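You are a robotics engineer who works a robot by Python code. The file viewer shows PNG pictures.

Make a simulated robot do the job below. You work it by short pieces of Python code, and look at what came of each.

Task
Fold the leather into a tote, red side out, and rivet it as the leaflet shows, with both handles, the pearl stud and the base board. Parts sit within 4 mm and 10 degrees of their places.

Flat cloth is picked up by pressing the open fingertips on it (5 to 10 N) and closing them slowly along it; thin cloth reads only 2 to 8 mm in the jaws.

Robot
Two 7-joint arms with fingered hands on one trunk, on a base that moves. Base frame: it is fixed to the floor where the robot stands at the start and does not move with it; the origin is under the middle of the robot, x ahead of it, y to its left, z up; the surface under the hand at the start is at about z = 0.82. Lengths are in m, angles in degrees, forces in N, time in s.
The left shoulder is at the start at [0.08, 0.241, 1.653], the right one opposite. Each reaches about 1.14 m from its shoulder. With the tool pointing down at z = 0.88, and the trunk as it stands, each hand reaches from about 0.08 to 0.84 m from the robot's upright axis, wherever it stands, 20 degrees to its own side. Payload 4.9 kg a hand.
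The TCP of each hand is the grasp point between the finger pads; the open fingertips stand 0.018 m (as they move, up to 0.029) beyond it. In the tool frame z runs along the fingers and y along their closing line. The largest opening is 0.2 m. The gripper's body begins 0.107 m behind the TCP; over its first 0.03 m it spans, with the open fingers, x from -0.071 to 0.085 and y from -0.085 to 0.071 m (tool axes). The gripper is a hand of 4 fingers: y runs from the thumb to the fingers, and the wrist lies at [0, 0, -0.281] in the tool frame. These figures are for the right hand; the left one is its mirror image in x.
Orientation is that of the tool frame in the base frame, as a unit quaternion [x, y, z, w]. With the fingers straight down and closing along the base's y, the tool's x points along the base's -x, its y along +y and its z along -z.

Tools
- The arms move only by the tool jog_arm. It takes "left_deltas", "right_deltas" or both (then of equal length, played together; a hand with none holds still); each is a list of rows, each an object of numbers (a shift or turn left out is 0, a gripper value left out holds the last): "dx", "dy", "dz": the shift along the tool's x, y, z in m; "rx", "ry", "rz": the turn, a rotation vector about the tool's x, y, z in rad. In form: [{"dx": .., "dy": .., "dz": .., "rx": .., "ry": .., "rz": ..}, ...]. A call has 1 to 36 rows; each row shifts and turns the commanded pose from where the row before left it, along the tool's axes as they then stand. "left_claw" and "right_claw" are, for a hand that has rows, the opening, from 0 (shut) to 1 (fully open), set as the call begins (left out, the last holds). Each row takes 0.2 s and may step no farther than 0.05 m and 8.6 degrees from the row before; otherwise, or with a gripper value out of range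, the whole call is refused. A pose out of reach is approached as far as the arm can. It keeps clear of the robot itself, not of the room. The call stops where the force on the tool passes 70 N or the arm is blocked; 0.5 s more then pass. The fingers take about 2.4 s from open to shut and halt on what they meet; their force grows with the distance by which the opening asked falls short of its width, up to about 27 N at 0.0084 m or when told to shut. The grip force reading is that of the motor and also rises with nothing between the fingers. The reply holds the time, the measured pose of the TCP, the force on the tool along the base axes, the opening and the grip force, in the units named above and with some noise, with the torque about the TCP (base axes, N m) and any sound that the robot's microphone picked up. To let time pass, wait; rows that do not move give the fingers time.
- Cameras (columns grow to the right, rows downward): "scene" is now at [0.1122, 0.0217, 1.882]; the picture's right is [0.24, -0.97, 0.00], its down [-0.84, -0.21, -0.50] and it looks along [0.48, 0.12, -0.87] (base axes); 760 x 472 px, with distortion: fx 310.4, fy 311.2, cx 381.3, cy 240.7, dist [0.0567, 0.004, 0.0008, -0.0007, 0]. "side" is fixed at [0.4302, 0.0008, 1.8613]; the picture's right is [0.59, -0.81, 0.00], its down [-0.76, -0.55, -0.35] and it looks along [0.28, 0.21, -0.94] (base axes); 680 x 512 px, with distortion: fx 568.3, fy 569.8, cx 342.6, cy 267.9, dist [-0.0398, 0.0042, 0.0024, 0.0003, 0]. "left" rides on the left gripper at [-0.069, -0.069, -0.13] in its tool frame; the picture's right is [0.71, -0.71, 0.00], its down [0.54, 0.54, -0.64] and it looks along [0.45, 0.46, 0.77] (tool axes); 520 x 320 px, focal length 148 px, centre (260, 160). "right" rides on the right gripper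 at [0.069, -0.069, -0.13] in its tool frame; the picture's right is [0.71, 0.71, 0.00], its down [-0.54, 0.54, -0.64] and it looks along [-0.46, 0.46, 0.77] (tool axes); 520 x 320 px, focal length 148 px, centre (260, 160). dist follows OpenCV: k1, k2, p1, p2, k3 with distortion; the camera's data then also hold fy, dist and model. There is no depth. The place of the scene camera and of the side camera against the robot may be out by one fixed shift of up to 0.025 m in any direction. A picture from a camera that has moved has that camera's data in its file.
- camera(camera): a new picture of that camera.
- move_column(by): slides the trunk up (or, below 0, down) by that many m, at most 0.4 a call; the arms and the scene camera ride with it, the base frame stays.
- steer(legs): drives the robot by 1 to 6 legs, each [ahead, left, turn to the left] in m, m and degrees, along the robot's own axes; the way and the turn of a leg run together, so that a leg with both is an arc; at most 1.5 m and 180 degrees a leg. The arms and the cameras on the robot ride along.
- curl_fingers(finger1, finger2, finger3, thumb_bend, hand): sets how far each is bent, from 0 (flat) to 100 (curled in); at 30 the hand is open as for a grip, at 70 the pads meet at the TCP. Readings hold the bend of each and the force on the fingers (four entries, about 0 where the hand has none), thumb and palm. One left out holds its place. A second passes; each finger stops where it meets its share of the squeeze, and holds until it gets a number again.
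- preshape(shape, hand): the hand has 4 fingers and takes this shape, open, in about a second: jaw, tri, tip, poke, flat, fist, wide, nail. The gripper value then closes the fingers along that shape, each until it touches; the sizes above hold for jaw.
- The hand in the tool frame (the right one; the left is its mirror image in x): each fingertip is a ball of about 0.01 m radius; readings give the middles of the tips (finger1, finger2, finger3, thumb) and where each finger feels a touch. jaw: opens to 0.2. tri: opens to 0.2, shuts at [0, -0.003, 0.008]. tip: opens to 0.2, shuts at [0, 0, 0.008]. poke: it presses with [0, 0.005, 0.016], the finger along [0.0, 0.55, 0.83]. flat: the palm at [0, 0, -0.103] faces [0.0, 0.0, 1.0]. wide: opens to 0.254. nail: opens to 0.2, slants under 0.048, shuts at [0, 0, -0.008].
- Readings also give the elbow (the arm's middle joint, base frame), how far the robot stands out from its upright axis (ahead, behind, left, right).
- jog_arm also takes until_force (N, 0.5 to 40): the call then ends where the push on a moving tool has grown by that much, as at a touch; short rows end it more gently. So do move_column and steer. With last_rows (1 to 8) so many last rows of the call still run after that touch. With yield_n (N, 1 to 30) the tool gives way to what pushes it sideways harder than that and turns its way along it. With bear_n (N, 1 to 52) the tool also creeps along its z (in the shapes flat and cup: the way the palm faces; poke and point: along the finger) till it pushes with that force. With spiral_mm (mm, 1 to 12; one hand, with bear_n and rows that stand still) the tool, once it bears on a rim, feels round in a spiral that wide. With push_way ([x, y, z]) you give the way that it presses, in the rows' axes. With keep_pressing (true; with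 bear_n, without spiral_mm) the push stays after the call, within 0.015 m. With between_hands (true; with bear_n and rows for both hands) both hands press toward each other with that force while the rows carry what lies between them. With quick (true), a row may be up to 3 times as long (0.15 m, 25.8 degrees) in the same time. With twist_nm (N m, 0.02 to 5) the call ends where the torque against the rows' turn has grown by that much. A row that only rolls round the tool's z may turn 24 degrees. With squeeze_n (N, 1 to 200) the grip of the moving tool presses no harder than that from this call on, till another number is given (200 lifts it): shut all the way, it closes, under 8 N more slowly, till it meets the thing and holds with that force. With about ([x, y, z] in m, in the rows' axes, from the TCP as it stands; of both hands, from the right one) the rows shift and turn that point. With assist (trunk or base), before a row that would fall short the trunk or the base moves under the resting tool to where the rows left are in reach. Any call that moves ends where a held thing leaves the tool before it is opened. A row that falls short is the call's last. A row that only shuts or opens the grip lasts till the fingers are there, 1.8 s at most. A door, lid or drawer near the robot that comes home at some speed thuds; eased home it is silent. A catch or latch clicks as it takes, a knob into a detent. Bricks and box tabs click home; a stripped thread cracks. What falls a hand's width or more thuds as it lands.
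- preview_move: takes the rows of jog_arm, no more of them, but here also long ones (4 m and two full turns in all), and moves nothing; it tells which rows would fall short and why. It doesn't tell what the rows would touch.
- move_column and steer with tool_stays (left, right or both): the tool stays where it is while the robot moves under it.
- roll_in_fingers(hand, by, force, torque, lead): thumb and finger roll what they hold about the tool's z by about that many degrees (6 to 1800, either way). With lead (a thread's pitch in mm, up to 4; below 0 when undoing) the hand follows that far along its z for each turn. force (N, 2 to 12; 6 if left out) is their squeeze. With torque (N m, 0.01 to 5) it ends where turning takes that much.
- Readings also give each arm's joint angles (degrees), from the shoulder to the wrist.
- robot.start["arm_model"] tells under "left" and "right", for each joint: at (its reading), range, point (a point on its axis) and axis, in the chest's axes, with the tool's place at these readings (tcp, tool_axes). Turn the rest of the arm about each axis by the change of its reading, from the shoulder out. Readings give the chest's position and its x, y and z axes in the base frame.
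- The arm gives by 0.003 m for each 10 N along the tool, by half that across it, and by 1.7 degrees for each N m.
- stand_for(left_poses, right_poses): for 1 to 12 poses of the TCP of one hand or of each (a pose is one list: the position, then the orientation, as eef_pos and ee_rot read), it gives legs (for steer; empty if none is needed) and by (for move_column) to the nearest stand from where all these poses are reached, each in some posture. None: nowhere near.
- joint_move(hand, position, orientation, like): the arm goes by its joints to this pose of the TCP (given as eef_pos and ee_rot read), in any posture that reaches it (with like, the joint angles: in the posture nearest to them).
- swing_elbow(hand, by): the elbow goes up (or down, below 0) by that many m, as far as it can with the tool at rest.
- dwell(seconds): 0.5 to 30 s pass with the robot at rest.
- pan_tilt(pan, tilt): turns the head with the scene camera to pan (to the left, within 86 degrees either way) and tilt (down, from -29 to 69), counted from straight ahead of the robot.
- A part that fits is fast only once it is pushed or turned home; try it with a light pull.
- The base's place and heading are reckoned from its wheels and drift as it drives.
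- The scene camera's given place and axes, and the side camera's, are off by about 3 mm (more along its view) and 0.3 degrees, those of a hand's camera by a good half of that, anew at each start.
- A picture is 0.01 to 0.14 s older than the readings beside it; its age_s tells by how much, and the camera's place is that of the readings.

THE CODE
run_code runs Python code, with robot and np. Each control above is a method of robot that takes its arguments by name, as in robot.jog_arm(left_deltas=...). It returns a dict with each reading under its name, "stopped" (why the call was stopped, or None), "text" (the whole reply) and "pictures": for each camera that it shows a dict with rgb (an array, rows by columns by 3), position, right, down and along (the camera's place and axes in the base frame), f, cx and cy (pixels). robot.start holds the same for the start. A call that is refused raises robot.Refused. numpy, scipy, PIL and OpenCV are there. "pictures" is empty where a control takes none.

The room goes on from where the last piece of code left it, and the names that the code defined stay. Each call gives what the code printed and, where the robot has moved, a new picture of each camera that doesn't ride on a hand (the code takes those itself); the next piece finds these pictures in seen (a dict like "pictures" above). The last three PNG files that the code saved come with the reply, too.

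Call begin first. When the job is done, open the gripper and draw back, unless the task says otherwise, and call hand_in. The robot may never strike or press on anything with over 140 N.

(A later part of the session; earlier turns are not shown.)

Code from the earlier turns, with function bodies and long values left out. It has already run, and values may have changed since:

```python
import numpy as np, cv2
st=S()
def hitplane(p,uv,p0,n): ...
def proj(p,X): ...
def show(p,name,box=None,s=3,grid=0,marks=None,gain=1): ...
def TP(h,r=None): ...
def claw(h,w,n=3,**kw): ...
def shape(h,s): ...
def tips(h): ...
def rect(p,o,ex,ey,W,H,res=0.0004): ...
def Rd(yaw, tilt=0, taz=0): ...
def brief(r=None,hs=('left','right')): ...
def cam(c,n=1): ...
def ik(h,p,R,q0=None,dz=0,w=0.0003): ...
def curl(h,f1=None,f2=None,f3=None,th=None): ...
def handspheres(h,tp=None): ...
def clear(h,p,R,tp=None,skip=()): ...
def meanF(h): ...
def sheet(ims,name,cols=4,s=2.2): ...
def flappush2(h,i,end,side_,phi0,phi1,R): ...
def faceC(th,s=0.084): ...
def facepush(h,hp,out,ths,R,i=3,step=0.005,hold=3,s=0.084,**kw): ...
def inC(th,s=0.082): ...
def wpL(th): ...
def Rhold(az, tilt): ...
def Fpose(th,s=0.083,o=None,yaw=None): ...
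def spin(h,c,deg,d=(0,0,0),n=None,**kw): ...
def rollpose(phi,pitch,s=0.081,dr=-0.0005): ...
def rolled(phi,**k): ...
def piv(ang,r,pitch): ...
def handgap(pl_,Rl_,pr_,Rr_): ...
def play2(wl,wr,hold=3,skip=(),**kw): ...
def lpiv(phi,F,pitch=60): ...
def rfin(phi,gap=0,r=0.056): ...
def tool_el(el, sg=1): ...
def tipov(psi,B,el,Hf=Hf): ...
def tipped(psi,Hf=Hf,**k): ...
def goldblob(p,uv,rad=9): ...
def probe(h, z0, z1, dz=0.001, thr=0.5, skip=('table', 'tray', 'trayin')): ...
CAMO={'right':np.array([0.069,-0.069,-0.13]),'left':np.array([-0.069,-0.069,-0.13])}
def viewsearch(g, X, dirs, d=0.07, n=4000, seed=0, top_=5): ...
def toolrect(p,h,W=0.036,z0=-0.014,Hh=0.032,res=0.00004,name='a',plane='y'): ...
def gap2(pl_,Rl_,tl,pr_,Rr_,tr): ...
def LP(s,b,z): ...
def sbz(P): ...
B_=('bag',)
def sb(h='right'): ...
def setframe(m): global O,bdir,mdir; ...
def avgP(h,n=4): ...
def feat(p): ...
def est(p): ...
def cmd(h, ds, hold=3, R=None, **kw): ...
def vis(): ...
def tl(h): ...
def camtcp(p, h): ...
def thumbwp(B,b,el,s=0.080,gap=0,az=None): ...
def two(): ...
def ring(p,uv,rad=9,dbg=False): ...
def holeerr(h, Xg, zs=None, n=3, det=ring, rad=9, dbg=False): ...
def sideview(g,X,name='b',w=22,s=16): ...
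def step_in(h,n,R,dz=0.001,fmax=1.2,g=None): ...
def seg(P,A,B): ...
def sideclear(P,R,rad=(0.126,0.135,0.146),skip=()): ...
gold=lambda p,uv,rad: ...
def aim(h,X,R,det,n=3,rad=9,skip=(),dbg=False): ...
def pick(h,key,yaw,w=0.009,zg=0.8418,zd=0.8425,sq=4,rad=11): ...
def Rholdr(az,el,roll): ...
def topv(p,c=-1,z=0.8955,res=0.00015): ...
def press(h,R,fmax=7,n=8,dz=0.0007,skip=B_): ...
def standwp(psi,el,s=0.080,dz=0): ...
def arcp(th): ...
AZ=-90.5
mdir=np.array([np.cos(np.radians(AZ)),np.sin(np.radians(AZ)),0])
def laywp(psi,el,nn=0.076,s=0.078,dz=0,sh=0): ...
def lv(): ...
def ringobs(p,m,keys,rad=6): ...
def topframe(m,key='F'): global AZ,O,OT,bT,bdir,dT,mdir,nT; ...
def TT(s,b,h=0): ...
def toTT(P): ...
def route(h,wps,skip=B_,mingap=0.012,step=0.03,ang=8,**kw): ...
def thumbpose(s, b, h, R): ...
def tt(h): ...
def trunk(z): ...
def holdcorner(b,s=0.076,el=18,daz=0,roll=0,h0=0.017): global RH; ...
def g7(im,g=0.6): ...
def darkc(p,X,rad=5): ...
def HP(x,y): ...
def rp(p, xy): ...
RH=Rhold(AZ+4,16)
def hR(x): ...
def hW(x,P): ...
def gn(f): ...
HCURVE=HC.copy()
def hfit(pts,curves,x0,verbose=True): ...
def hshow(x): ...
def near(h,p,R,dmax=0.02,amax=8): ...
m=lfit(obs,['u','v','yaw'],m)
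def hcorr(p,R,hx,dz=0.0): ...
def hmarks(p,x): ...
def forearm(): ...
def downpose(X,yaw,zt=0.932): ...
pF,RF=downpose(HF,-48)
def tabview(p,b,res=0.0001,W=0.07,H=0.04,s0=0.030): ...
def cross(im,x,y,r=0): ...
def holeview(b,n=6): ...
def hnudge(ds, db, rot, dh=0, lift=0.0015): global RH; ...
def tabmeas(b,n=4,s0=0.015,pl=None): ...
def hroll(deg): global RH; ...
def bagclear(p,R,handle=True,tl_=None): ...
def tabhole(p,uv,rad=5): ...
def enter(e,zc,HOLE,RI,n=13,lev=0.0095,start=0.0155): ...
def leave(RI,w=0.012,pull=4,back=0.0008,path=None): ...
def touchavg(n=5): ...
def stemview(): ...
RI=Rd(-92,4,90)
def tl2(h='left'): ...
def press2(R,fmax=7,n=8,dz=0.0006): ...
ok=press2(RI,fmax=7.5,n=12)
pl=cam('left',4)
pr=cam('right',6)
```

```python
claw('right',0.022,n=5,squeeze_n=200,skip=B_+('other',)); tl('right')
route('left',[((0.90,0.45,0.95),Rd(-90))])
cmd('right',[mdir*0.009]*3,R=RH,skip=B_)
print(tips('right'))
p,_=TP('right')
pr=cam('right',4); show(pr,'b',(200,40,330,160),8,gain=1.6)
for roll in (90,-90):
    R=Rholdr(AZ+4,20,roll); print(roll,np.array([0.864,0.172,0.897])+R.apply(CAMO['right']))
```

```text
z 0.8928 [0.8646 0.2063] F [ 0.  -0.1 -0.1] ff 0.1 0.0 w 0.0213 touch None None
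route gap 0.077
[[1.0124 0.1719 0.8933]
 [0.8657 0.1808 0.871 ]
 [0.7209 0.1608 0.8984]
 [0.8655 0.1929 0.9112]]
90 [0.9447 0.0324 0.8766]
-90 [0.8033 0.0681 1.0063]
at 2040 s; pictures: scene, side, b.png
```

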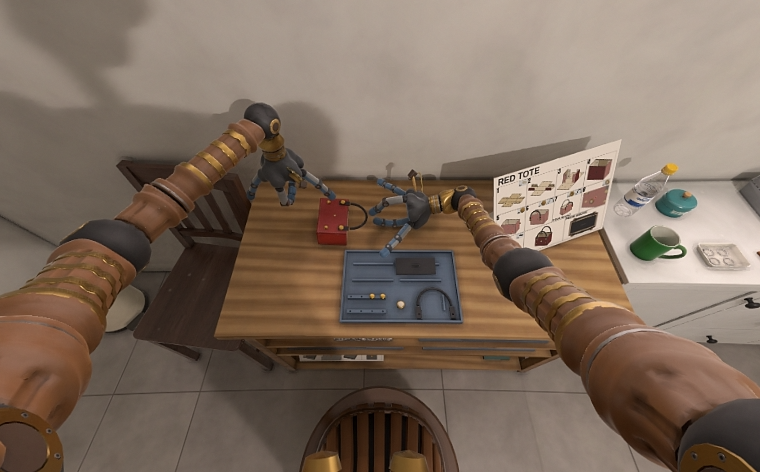

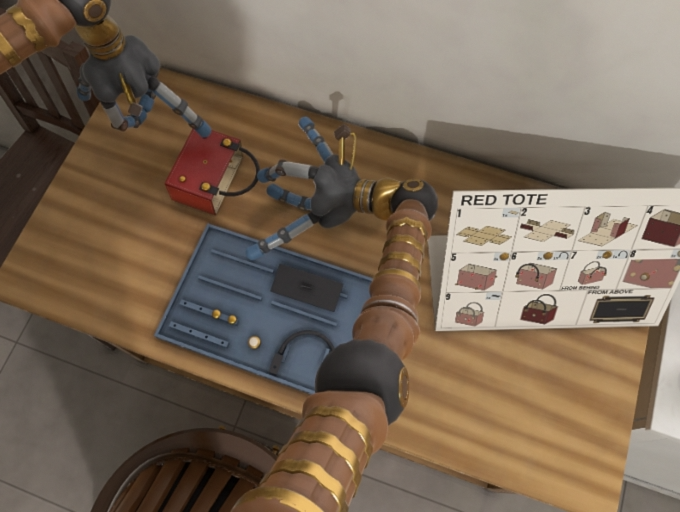

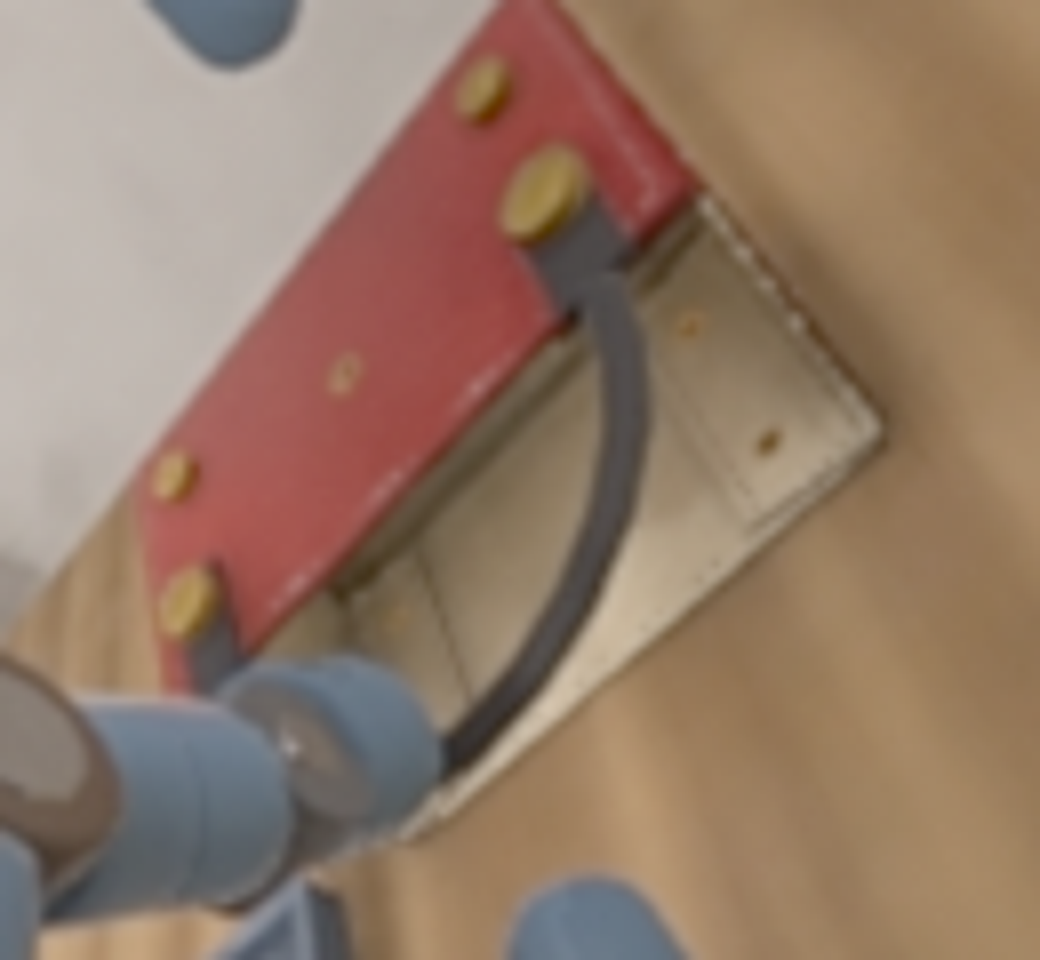

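```python
trunk(1.46)
for i in range(4):
    curl('right',f1=62,f3=62); 
    if min(st.r['right_bend'])>56: break
print(tt('right').round(3).tolist(),st.r['right_bend'])
RV_=Rholdr(AZ+2,16,90); print(ik('right',np.array([0.864,0.182,0.897]),RV_,q0=np.array(st.r['right_joint angles']))[0].round(), st.r["right joints allow a turn about the tool's z of"] if "right joints allow a turn about the tool's z of" in st.r else None)
route('right',[((0.864,0.182,0.915),Rholdr(AZ+2,18,0)),((0.864,0.182,0.915),Rholdr(AZ+2,18,90)),((0.864,0.185,0.895),RV_)],step=0.01); brief(hs=('right',))
pr=cam('right',8); c=proj(pr,TT(0.094,0,-0.03))[0]; print(c,pr['position'])
def front(pr,s=0.094): return g7(rect(pr,TT(s,0.085,0.018),-bT,-nT,0.17,0.10,0.00012),0.6)
show(front(pr),'a',s=1)
```

```text
[[0.029, 0.0, 0.008], [0.0, 0.02, 0.008], [-0.031, -0.0, 0.009], [-0.0, -0.022, 0.008]] [62.0, 65.0, 61.0, 66.0]
[ 17.  34. -34.  47.  94. -81. 168.] None
route gap 0.111
t=2049.2 stopped=None
 right p=[0.8633 0.1848 0.8951] z=[-0.044  0.961 -0.273] y=[-0.999 -0.046  0.001] F=[-0.1 -0.2 -1. ] w=0.0217 gf=0.1 ff=[0.0, 0.0, 0.1, 0.0, 0.1, 0.1] J=[ 26  38 -59  49 112 -73 168]
[258.1114 109.1413] [0.9374 0.0443 0.8645]
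at 2049 s; pictures: scene, side, a.png
```

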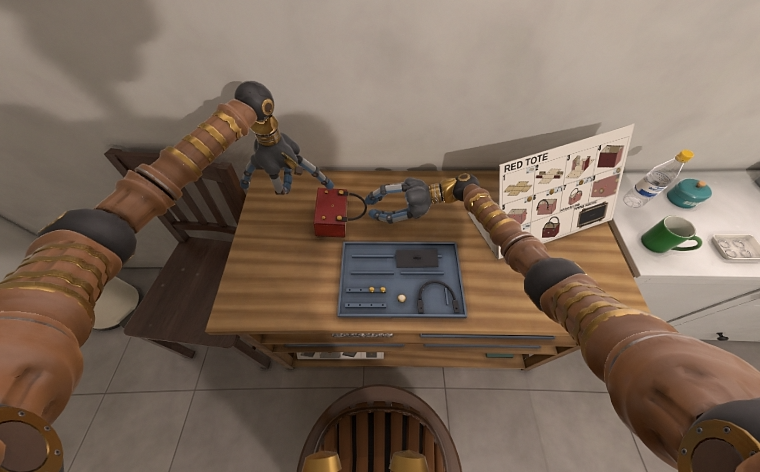

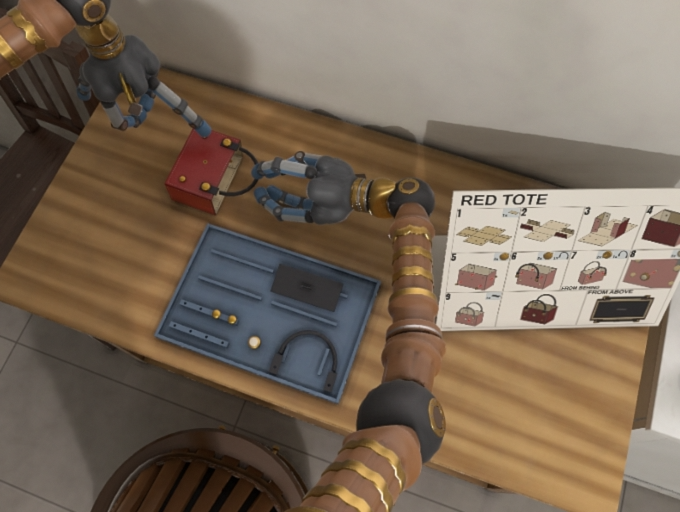

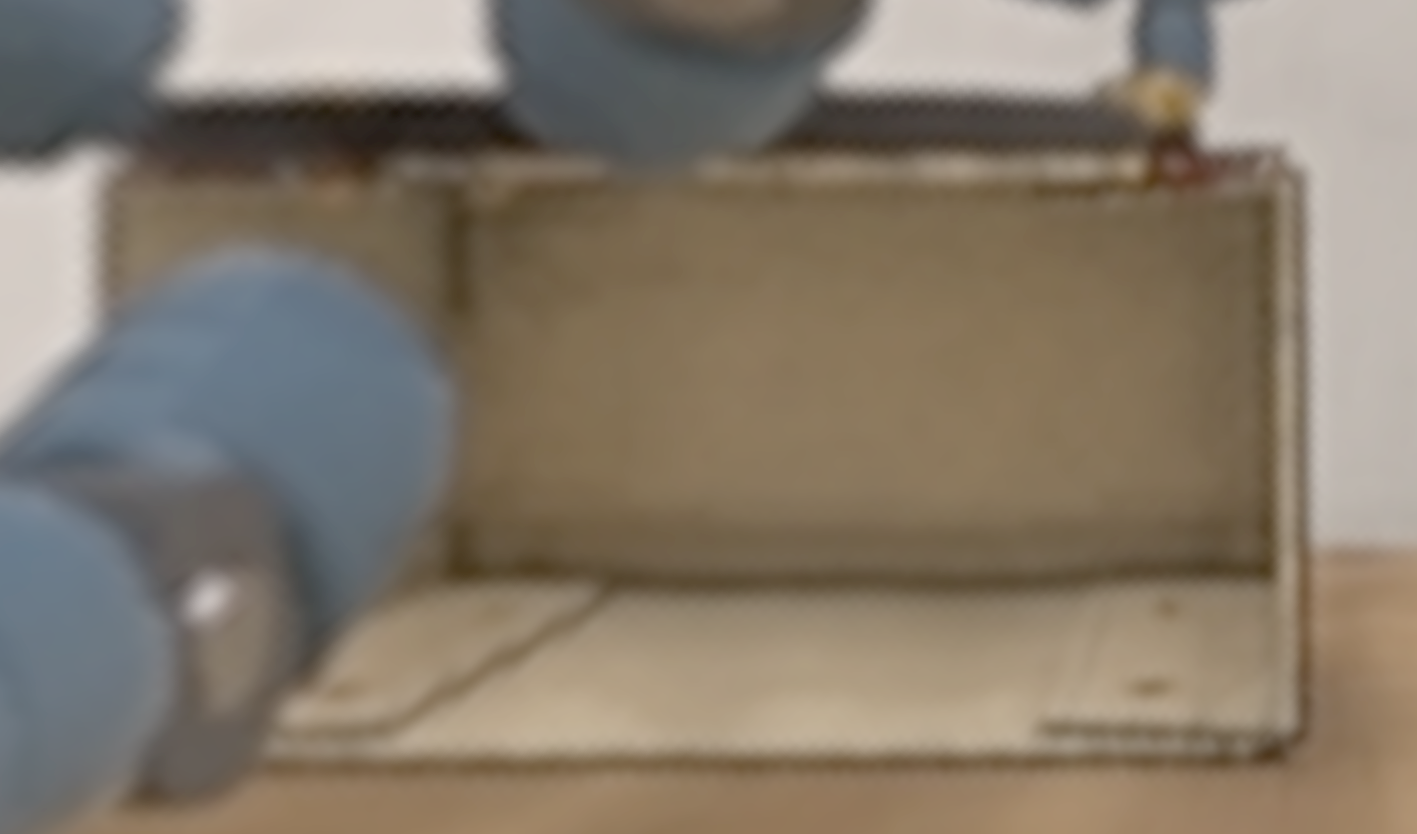

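```python
route('right',[((0.864,0.182,0.915),Rholdr(AZ+2,18,90)),((0.864,0.182,0.915),Rholdr(AZ+2,18,0))],step=0.01)
shape('right','tip'); claw('right',0.022,n=5,squeeze_n=200,skip=B_); curl('right',th=60); curl('right',th=60); print(tt('right').round(4).tolist(),st.r['right_bend'])
ps=cam('side',3); pr=cam('right',3)
obs=ringobs(ps,m,['F_C'],5)+ringobs(pr,m,['F_C'],6)
for p_ in (ps,pr):
    for k,b_ in (('F_LL',-0.0507),('F_LR',0.0507)):
        X=TT(0.0278,b_,0.004); uv=gold(p_,proj(p_,X)[0],6); print(k,toTT(np.ravel(hitplane(p_,uv,X,nT))))
RH=Rholdr(AZ,14,4)
p,_=thumbpose(0.074,-0.0500,0.0185,RH); print(p,clear('right',p,RH,skip=B_)); print([toTT(p+RH.apply(t)) for t in tt('right')])
sp=handspheres('right'); print(type(sp),np.shape(sp[0]) if isinstance(sp,tuple) else np.shape(sp))
```

```text
route gap 0.110
[[0.1456, -0.0001, -0.0125], [0.0003, 0.0204, 0.0084], [-0.1456, -0.0002, -0.0135], [0.0004, -0.0333, 0.0082]] [0.0, 66.0, 0.0, 60.0]
F_C [0.5 0.1]; 
F_C [0.1 0.8]; 
F_LL [ 0.0299 -0.0429  0.004 ]
F_LR [0.0278 0.0516 0.004 ]
F_LL [ 0.029  -0.0505  0.004 ]
F_LR [0.0267 0.0505 0.004 ]
[0.9114 0.2815 0.8829] {'wall': 0.0277107900736046, 'table': 0.0060581852846496136, 'tray': 0.04955649508162403, 'chairback': 0.34197540167874546, 'cabinet': 0.5808717162036264, 'leaflet': 0.15560101735223164, 'leafbase': 0.14135945887007523, 'trayin': 0.043338293628728736, 'other': 0.022450928416007813}
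[array([ 0.1082, -0.1925, -0.0151]), array([ 0.0921, -0.0462, -0.0319]), array([0.1022, 0.098 , 0.0044]), array([ 0.074 , -0.05  ,  0.0185])]
<class 'tuple'> (38, 3)
at 2058 s; pictures: scene, side
```

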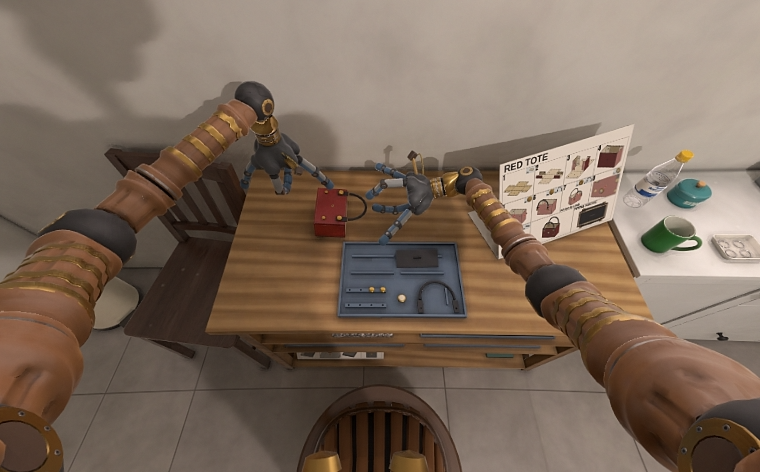

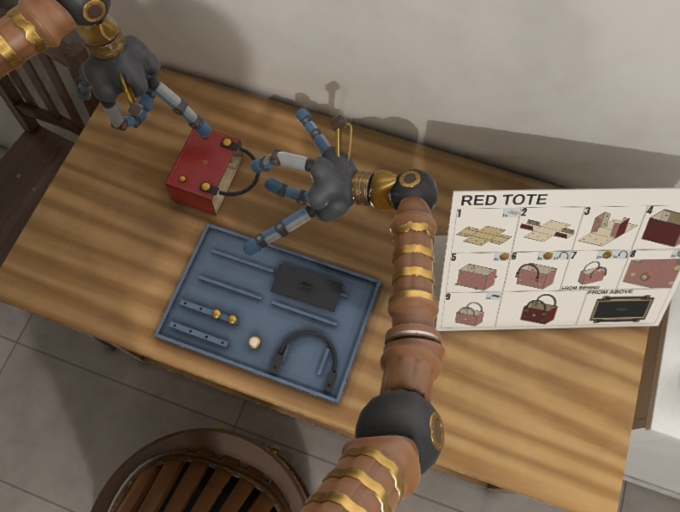

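```python
curl('right',f2=68.5)
def handleclear(h,p,R,H0=None):
    C,r=handspheres(h); W=p+R.apply(C); Hc=hW(np.r_[TT(0.0757,0,0.002) if H0 is None else H0,0,0,0],HCURVE)
    D=np.linalg.norm(W[:,None]-Hc[None],axis=2).min(1)-np.array(r)-0.0035; i=int(np.argmin(D)); return round(float(D[i]),4),i,C[i].round(3).tolist()
for el,roll in ((14,4),(15,8),(16,6)):
    R=Rholdr(AZ,el,roll)
    print(el,roll,[handleclear('right',thumbpose(s_,-0.050,h_,R)[0],R) for s_,h_ in ((0.16,0.024),(0.12,0.024),(0.09,0.024),(0.074,0.024),(0.074,0.018))],round(clear('right',thumbpose(0.074,-0.05,0.018,R)[0],R,skip=B_)['table'],4))
```

```text
14 4 [(0.0174, 30, [0.0, -0.033, 0.008]), (0.008, 30, [0.0, -0.033, 0.008]), (0.0092, 14, [0.0, 0.014, 0.008]), (0.012, 14, [0.0, 0.014, 0.008]), (0.0105, 18, [-0.101, 0.0, -0.066])] 0.0109
15 8 [(0.0174, 30, [0.0, -0.033, 0.008]), (0.0081, 30, [0.0, -0.033, 0.008]), (0.0094, 14, [0.0, 0.014, 0.008]), (0.0119, 14, [0.0, 0.014, 0.008]), (0.0161, 18, [-0.101, 0.0, -0.066])] 0.0129
16 6 [(0.0174, 30, [0.0, -0.033, 0.008]), (0.0081, 30, [0.0, -0.033, 0.008]), (0.0088, 14, [0.0, 0.014, 0.008]), (0.011, 14, [0.0, 0.014, 0.008]), (0.0146, 18, [-0.101, 0.0, -0.066])] 0.0138
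at 2059 s; pictures: scene, side
```

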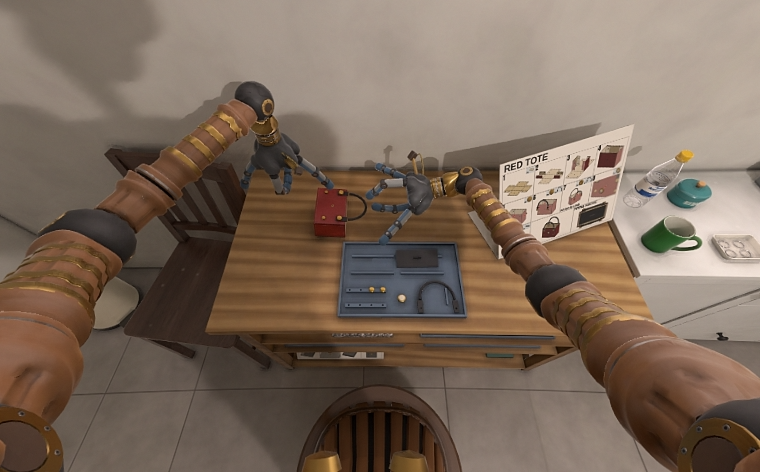

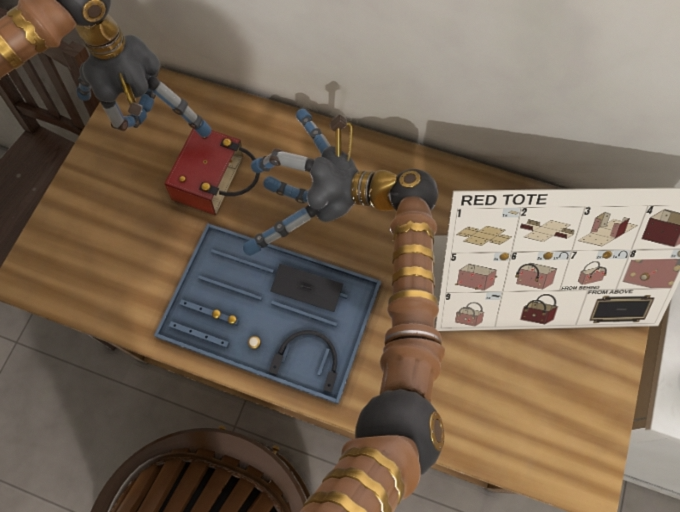

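```python
RH=Rholdr(AZ,14,3)
pth,_=thumbpose(0.0745,-0.0500,0.0235,RH)
for y in (-48,-60,-75):
    pv,Rv=downpose(TT(0.05,-0.065,0),y,0.94); print(y,pv,handgap(pv,Rv,pth,RH),clear('left',pv,Rv,skip=B_)['wall'])
pv,Rv=downpose(TT(0.05,-0.065,0),-60,0.94)
route('left',[(pv,Rv)])
route('right',[thumbpose(0.18,-0.03,0.0235,RH),thumbpose(0.16,-0.05,0.0235,RH),(pth,RH)],step=0.01); print([toTT(t) for t in tips('right')])
ims=[holeview(-0.0507,4)]
for i in range(9):
    cmd('right',[-nT*0.0009],R=RH,hold=4,skip=B_); ff=st.r['right_finger forces']; print(toTT(tips('right')[3]),ff,meanF('right').round(1))
    if ff[4]>1.0: break
ims.append(holeview(-0.0507,4)); show(np.vstack(ims),'a',s=1.3)
pr=cam('right',4); show(pr,'b',(210,100,320,200),8,gain=1.6)
```

```text
-48 [0.9339 0.403  0.94  ] 0.05862606472093577 0.06620507066993414
-60 [0.9541 0.3998 0.94  ] 0.04994311143948278 0.06738366838983895
-75 [0.9776 0.3901 0.94  ] 0.04073491486498729 0.04483645083142451
route gap 0.094
route gap 0.050
  >>right hand out of reach, approached as far as the arm can: row 8 (row 8: the arm is stretched; short by 0.008 m and 0.0 degrees)
[array([ 0.1978, -0.1903, -0.0088]), array([ 0.1816, -0.044 , -0.0228]), array([0.1945, 0.1005, 0.0053]), array([ 0.1648, -0.0468,  0.0219])]
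[ 0.1642 -0.0466  0.0213] [0.0, 0.1, 0.0, 0.0, 0.1, 0.0] [-0.  -0.3  0. ]
[ 0.1641 -0.0466  0.0213] [0.0, 0.0, 0.0, 0.0, 0.0, 0.1] [-0.2 -0.2  0. ]
[ 0.1643 -0.0465  0.0207] [0.0, 0.0, 0.0, 0.0, 0.1, 0.0] [ 0.1  0.2 -0. ]
[ 0.1671 -0.0431  0.0202] [0.0, 0.1, 0.1, 0.0, 0.0, 0.0] [-0.2  0.2  0.1]
[ 0.1635 -0.0414  0.0189] [0.0, 0.0, 0.0, 0.0, 0.0, 0.0] [-0.2 -0.1  0.2]
[ 0.1646 -0.0425  0.018 ] [0.0, 0.1, 0.0, 0.1, 0.0, 0.0] [ 0.1 -0.1  0.2]
[ 0.1646 -0.0425  0.018 ] [0.0, 0.0, 0.0, 0.0, 0.0, 0.1] [ 0.1  0.1 -0.1]
[ 0.163  -0.0442  0.017 ] [0.0, 2.8, 0.1, 0.1, 0.0, 0.1] [0.1 0.4 1. ]
[ 0.163  -0.0454  0.0174] [0.0, 10.1, 0.1, 0.0, 0.1, 0.1] [-2.1  1.   6.7]
at 2075 s; pictures: scene, side, a.png, b.png
```

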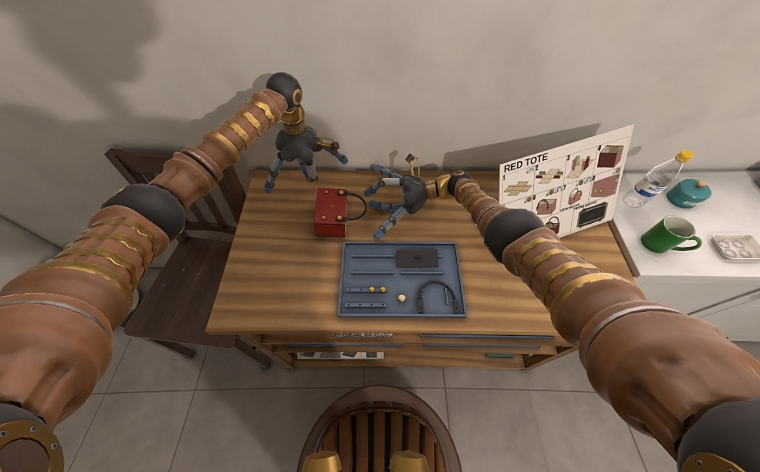

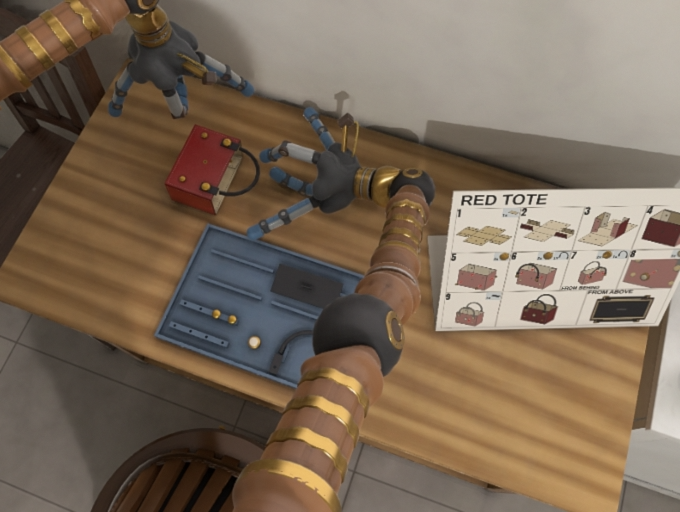

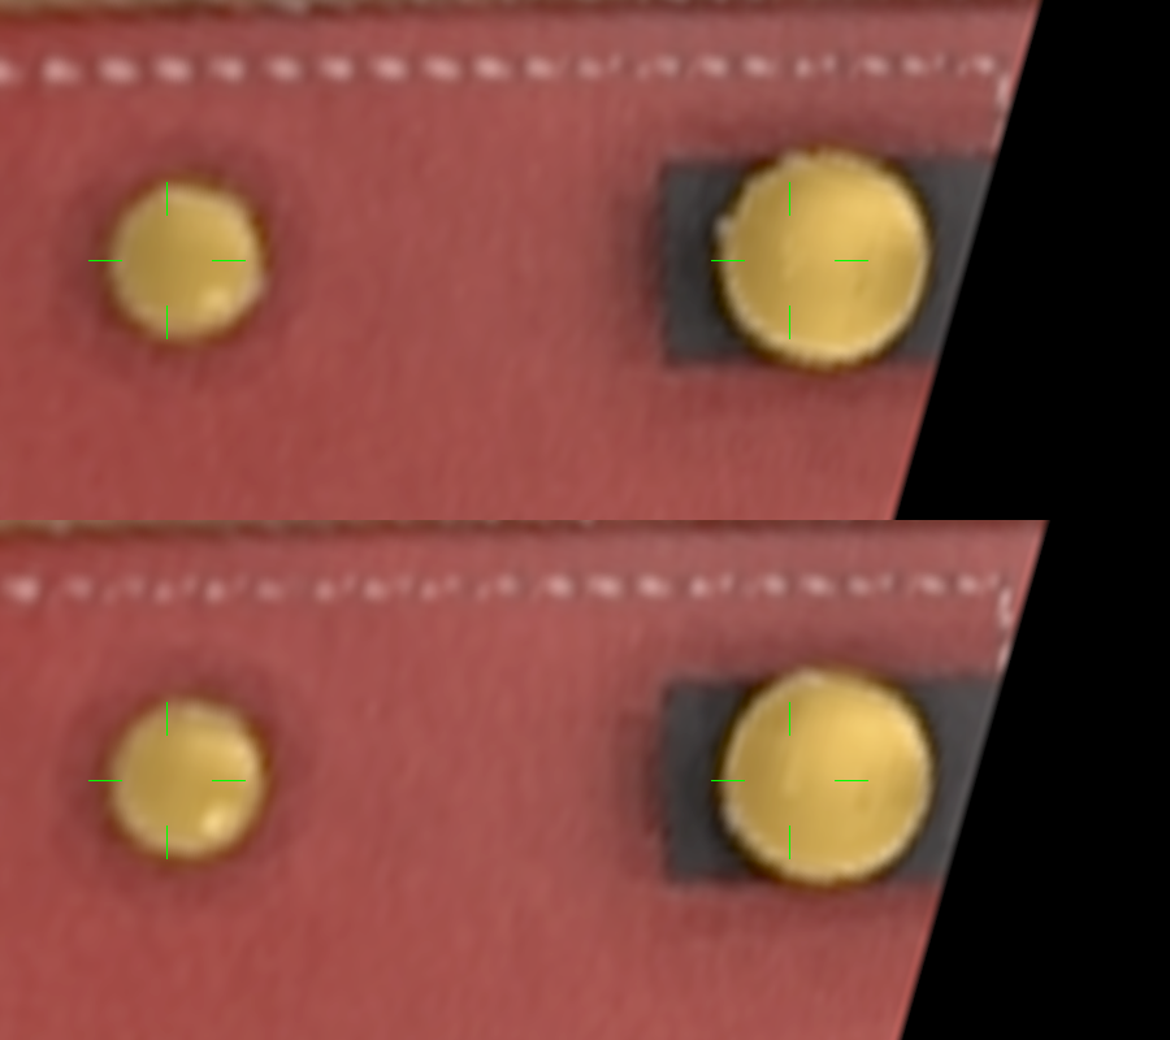

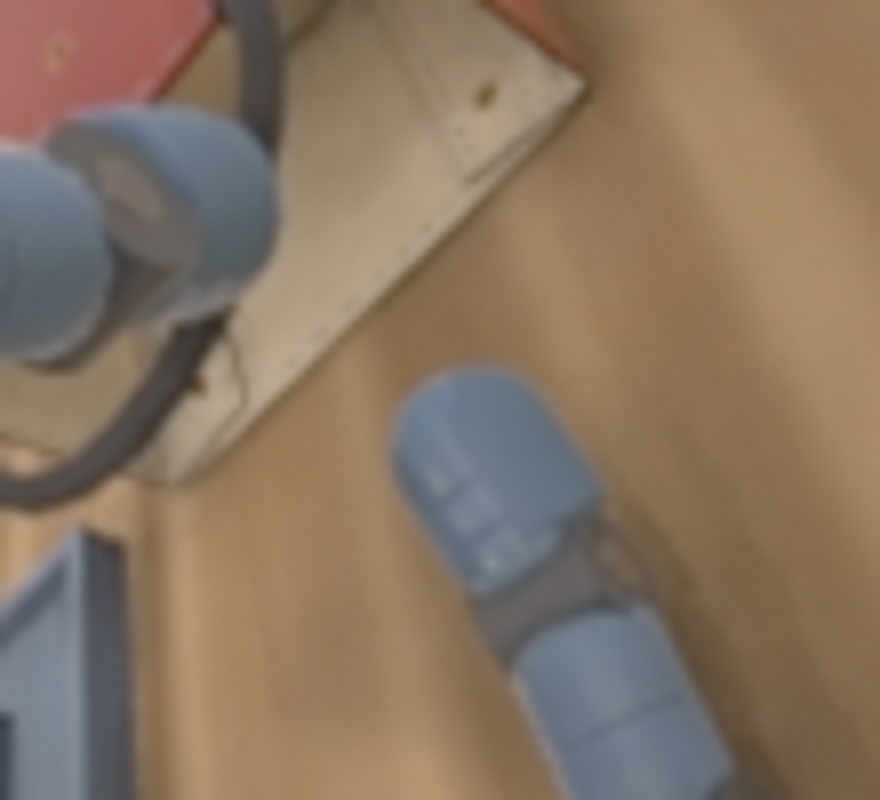

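```python
cmd('right',[(0,0,0.004)]*3,R=RH,skip=B_); print(st.r['right_finger forces'])
_route=route
def route(h,wps,**kw):
    r=_route(h,wps,**kw); p,_=TP(h); d=np.linalg.norm(p-np.array(wps[-1][0]))
    if d>0.005 or r.get('stopped'): raise Exception('route ended %.4f short; %s'%(d,r.get('stopped')))
    return r
trunk(1.42); brief(); print(forearm())
route('right',[thumbpose(0.16,-0.05,0.026,RH),thumbpose(0.12,-0.05,0.0245,RH),(pth,RH)],step=0.01); print([toTT(t) for t in tips('right')]); brief(hs=('right',))
```

```text
[0.1, 0.0, 0.0, 0.0, 0.0, 0.0]
t=2078.3 stopped=None
 left p=[0.9542 0.3985 0.9399] z=[ 0.004  0.005 -1.   ] y=[0.866 0.5   0.006] F=[-0.6  0.2 -0.2] w=0.0001 gf=3.2 ff=[0.1, 0.0, 0.0, 0.1, 0.0, 0.1] J=[ 30  60 -69  67  54 -95  60]
 right p=[0.9026 0.191  0.8844] z=[-0.015  0.968 -0.251] y=[-0.046 -0.251 -0.967] F=[-1.   0.4  0.6] w=0.1362 gf=0.0 ff=[0.0, 0.0, 0.0, 0.1, 0.1, 0.0] J=[ 20  42 -52  42 112 -74  80]
(array([ 0.521, -0.151,  1.104]), array([ 0.907, -0.081,  0.955]), 0.07)
route gap 0.049
[array([ 0.1077, -0.1962, -0.0066]), array([ 0.0903, -0.0516, -0.0214]), array([0.1023, 0.0946, 0.0076]), array([ 0.0739, -0.053 ,  0.0245])]
t=2081.2 stopped=None
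 right p=[0.9149 0.2812 0.8888] z=[-0.007  0.972 -0.237] y=[-0.049 -0.237 -0.97 ] F=[ 0.2  0.2 -0.5] w=0.1362 gf=0.1 ff=[0.0, 0.1, 0.1, 0.0, 0.1, 0.0] J=[  9  44 -48  37 114 -69  79]
at 2081 s; pictures: scene, side
```

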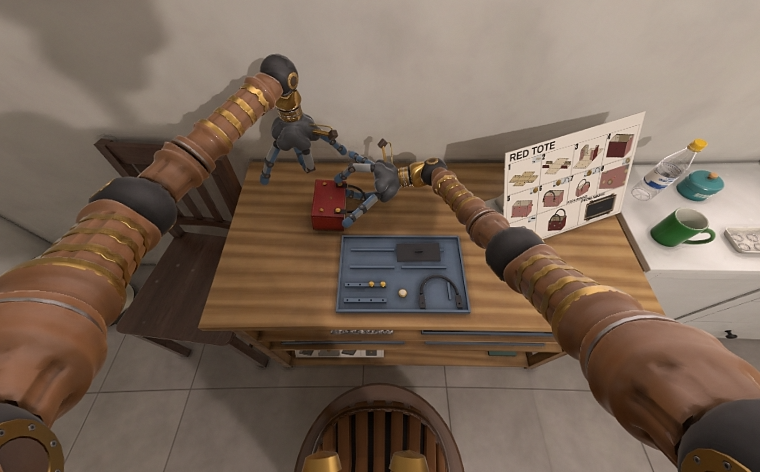

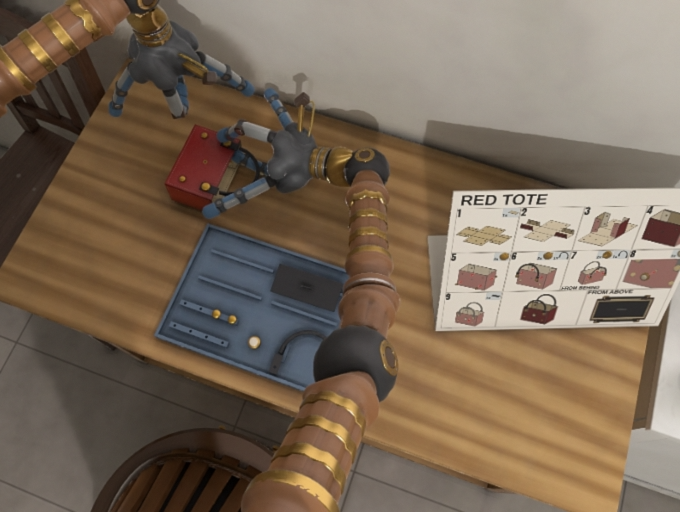

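```python
cmd('right',[bT*0.0025+dT*0.0012],R=RH,skip=B_)
def lower(nmax=9,dz=0.0009,f=1.0):
    for i in range(nmax):
        cmd('right',[-nT*dz],R=RH,hold=4,skip=B_); ff=st.r['right_finger forces']; print(toTT(tips('right')[3]),ff,meanF('right').round(1))
        if max(ff)>f or meanF('right')[2]>f+1: break
lower()
pv,Rv=downpose(TT(0.07,-0.065,0),-52,0.94); route('left',[(pv,Rv)])
def cornerview(b=-0.0607,n=5):
    pl=cam('left',n); return g7(rect(pl,TT(0.015,b-0.03,0.0),dT,bT,0.09,0.05,0.0001),0.7)
show(cornerview(),'a',s=1.4)
pr=cam('right',4); show(pr,'b',(210,90,320,190),8,gain=1.6)
```

```text
[ 0.0756 -0.0486  0.0234] [0.0, 0.1, 0.0, 0.0, 0.0, 0.0] [-0.3 -0.   0.1]
[ 0.0759 -0.0497  0.0222] [0.0, 0.1, 0.1, 0.1, 0.0, 0.0] [-0.2 -0.2 -0.1]
[ 0.0758 -0.0499  0.0224] [0.1, 0.0, 0.1, 0.1, 0.0, 0.1] [-0.2  0.3  0.1]
[ 0.0765 -0.0518  0.0202] [0.0, 0.0, 0.1, 0.0, 0.1, 0.0] [-0.   0.1 -0. ]
[ 0.0751 -0.0494  0.0191] [0.0, 0.0, 0.1, 0.1, 0.2, 0.0] [0.  0.  0.3]
[ 0.0736 -0.0507  0.0213] [0.1, 0.0, 0.0, 0.0, 0.0, 0.1] [-0.2  0.2  0.1]
[ 0.0742 -0.0497  0.0192] [0.0, 0.0, 0.0, 0.0, 0.1, 0.0] [ 0.3 -0.  -0.2]
[ 0.0759 -0.0491  0.0174] [0.0, 0.1, 0.1, 0.0, 1.2, 0.1] [0.3 0.1 1. ]
route gap 0.051
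at 2093 s; pictures: scene, side, a.png, b.png
```

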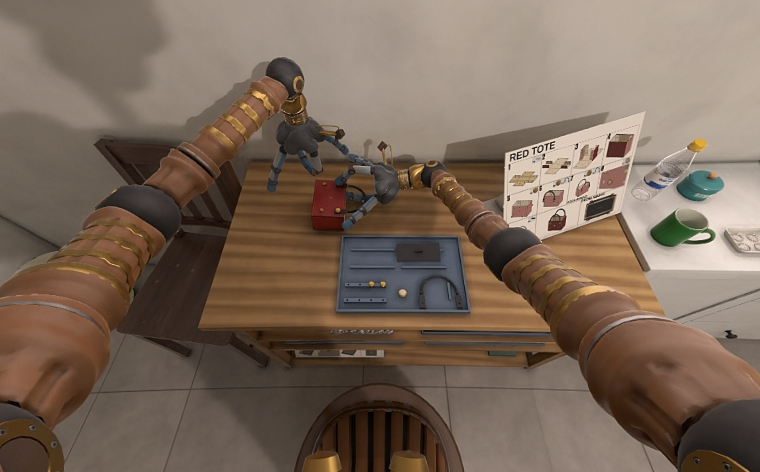

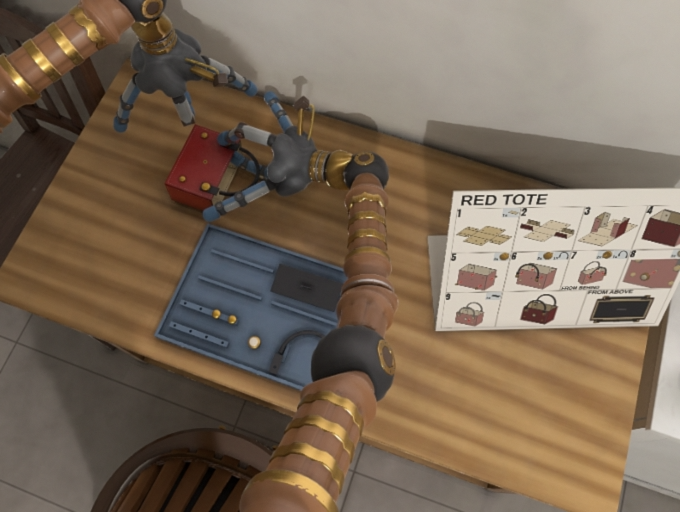

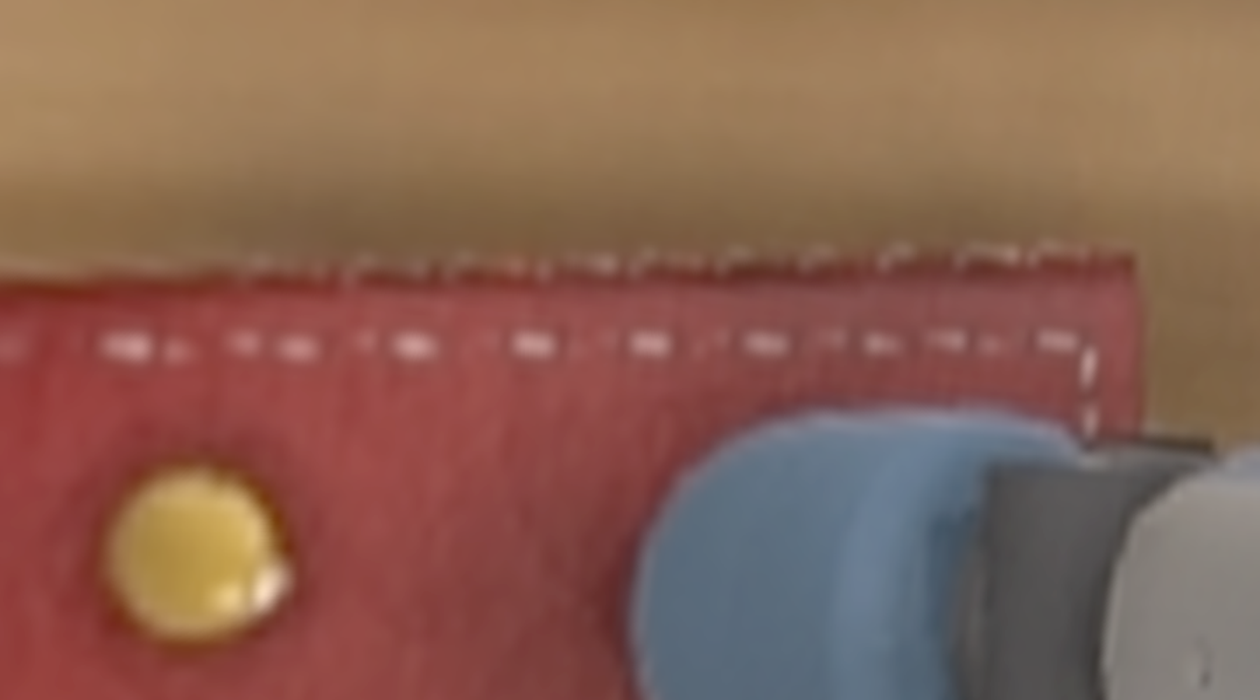

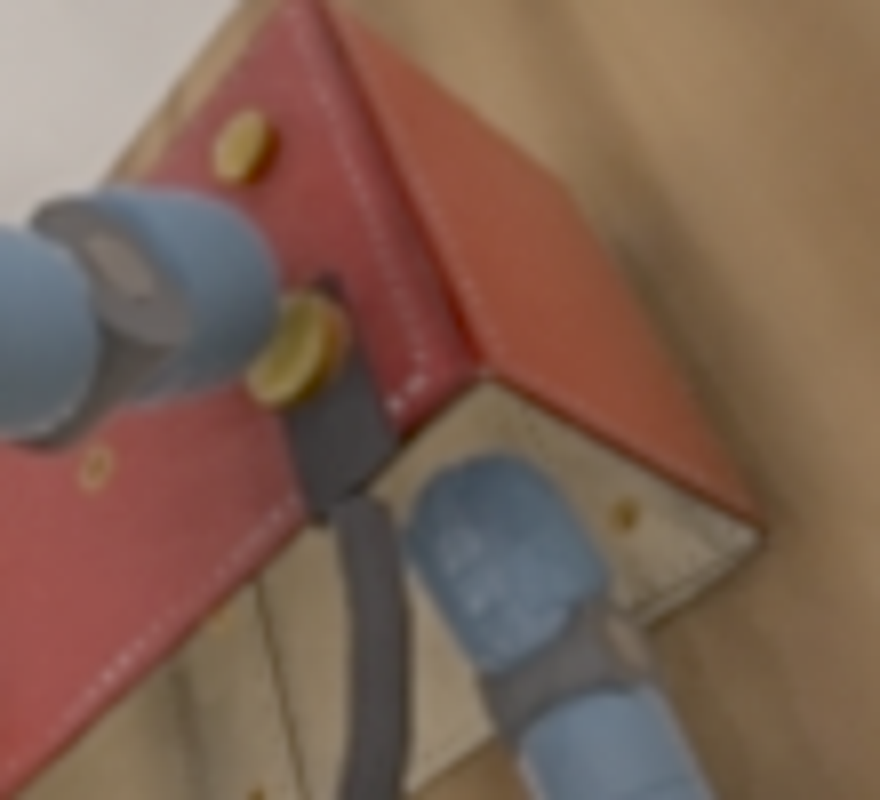

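```python
for bb in (40,52,56,58,59,60,60.7,61.4,62,62.6,63.2):
    curl('right',f1=bb); ff=st.r['right_finger forces']; print(bb,st.r['right_bend'],ff,toTT(tips('right')[0]),meanF('right').round(1) if 'right_mean force' in st.r else '')
    if ff[0]>0.6: break
show(cornerview(),'a',s=1.4)
pr=cam('right',4); show(pr,'b',(210,90,320,190),8,gain=1.6)
```

```text
40 [26.0, 68.0, 0.0, 60.0] [0.1, 0.1, 0.0, 0.0, 1.6, 0.0] [ 0.0895 -0.1626 -0.0184] [-0.1  0.2  0.3]
52 [45.0, 68.0, 0.0, 59.0] [0.0, 0.0, 0.0, 0.0, 1.0, 0.0] [ 0.0814 -0.1187 -0.02  ] [0.  0.2 1.6]
56 [56.0, 68.0, 0.0, 58.0] [0.0, 0.0, 0.0, 0.0, 1.0, 0.0] [ 0.0863 -0.0928 -0.0166] [-0.  -0.3  1.4]
58 [57.0, 68.0, 0.0, 59.0] [0.1, 0.0, 0.1, 0.1, 0.2, 0.0] [ 0.0864 -0.0909 -0.0162] [ 0.2 -0.2  0.7]
59 [59.0, 68.0, 0.0, 58.0] [0.1, 0.0, 0.1, 0.0, 0.3, 0.0] [ 0.0859 -0.0848 -0.0156] [-0.  -0.2  0.8]
60 [60.0, 68.0, 0.0, 59.0] [0.1, 0.0, 0.1, 0.1, 0.6, 0.0] [ 0.086  -0.0832 -0.0157] [ 0.1 -0.   0.9]
60.7 [60.0, 68.0, 0.0, 58.0] [0.1, 0.1, 0.1, 0.0, 0.4, 0.1] [ 0.0863 -0.0833 -0.0159] [-0.  -0.2  0.7]
61.4 [62.0, 68.0, 0.0, 58.0] [0.1, 0.0, 0.0, 0.0, 0.1, 0.0] [ 0.0868 -0.0801 -0.0156] [ 0.2 -0.2  0.4]
62 [62.0, 68.0, 0.0, 59.0] [0.1, 0.0, 0.0, 0.0, 0.8, 0.0] [ 0.0852 -0.0784 -0.0158] [ 0.  -0.3  0.7]
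62.6 [62.0, 68.0, 0.0, 58.0] [0.0, 0.0, 0.0, 0.1, 0.6, 0.0] [ 0.0853 -0.0784 -0.016 ] [ 0.1 -0.1  1.2]
  >>heard: snap
63.2 [65.0, 68.0, 0.0, 58.0] [0.3, 0.0, 0.1, 0.1, 0.1, 0.0] [ 0.0871 -0.0722 -0.0145] [ 0.4 -0.7  1.2]
at 2107 s; pictures: scene, side, a.png, b.png
```

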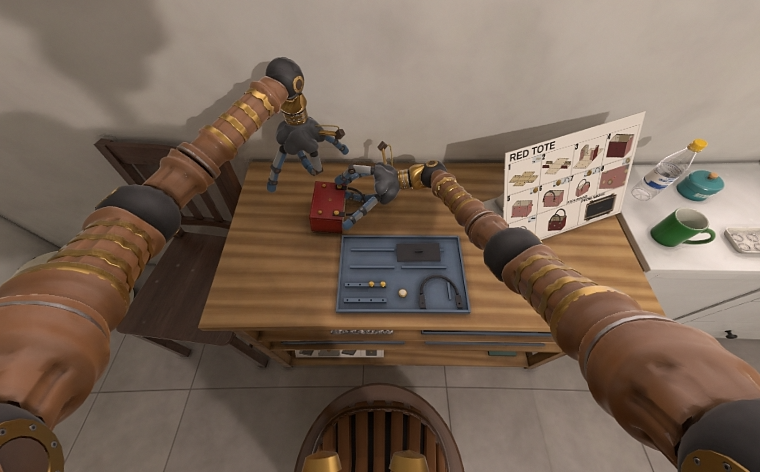

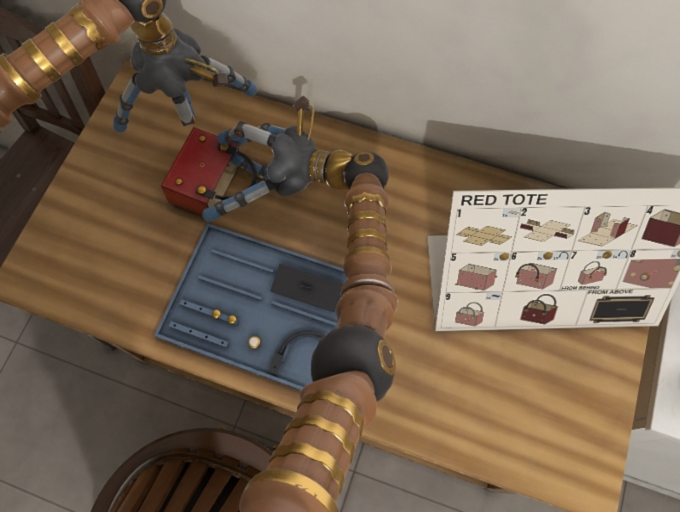

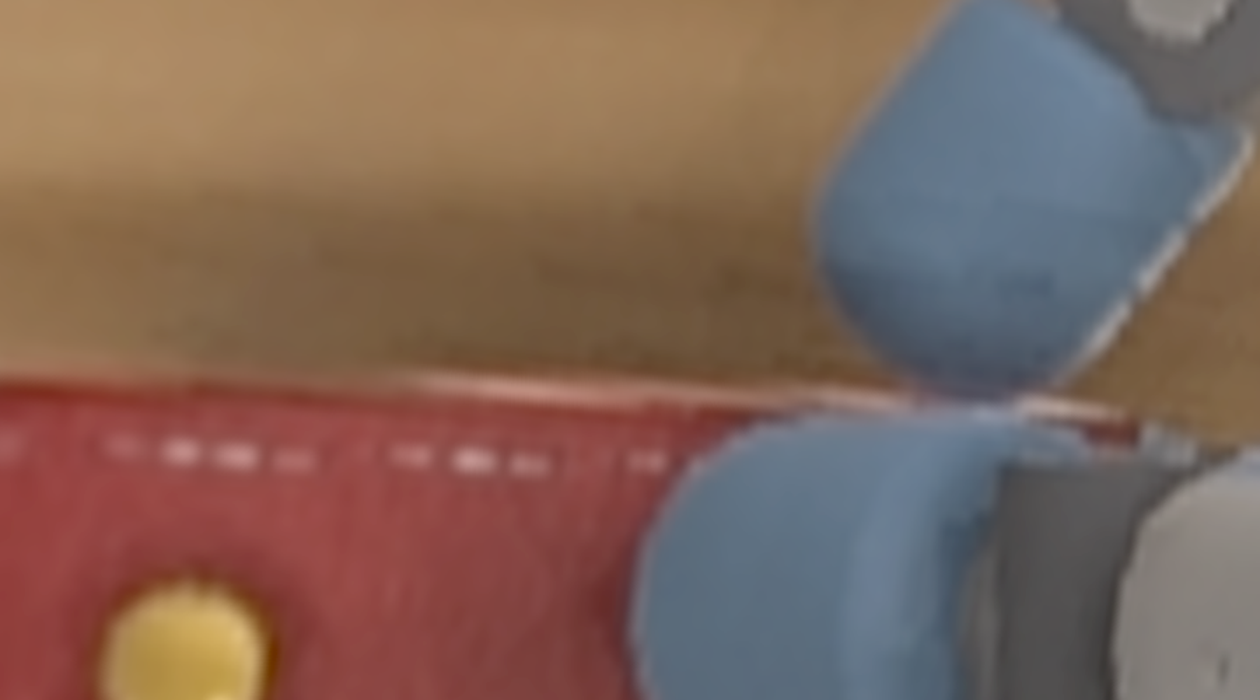

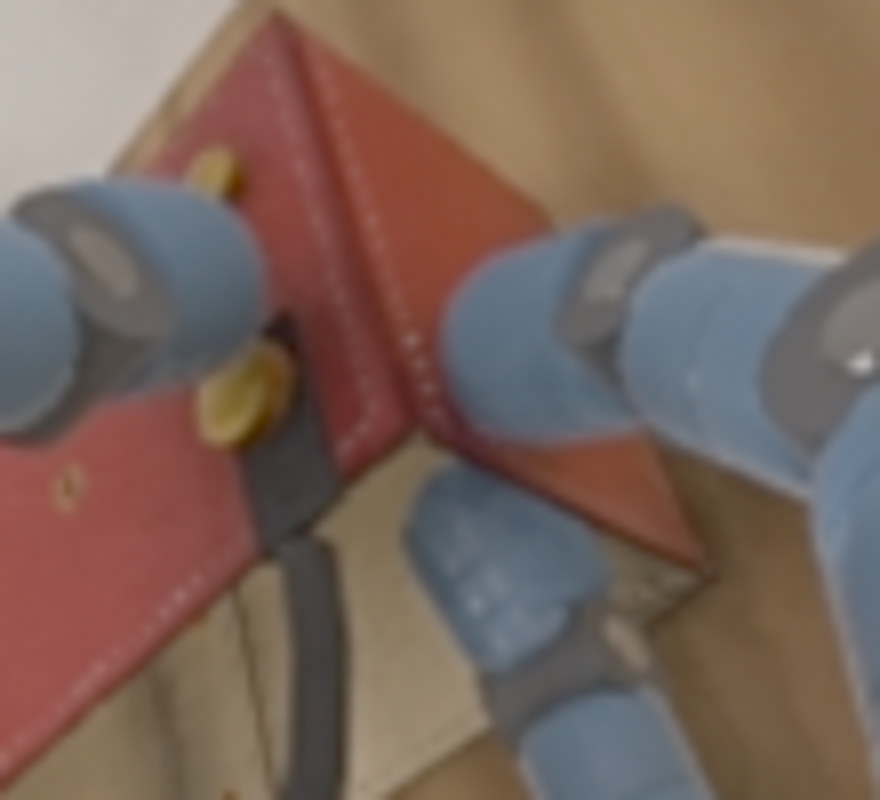

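```python
curl('right',f1=55); curl('right',f1=20)
cmd('right',[nT*0.003]*2+[bT*0.005]*2,R=RH,skip=B_)
def goldobs(p,items,rad=7):
    out=[]
    for s_,b_,h_ in items:
        X=TT(s_,b_,h_); uv=gold(p,proj(p,X)[0],rad); out.append(((s_,b_),toTT(np.ravel(hitplane(p,uv,X,nT)))[:2]))
    return out
ps=cam('side',4); show(ps,'b',(150,110,260,220),8,grid=10)
pv,Rv=downpose(TT(0.07,-0.052,0),-52,0.94); route('left',[(pv,Rv)])
pl=cam('left',5); show(g7(rect(pl,TT(0.0,-0.075,0.0),dT,bT,0.11,0.16,0.00015),0.7),'a',s=1)
```

```text
route gap 0.037
at 2112 s; pictures: scene, side, b.png, a.png
```

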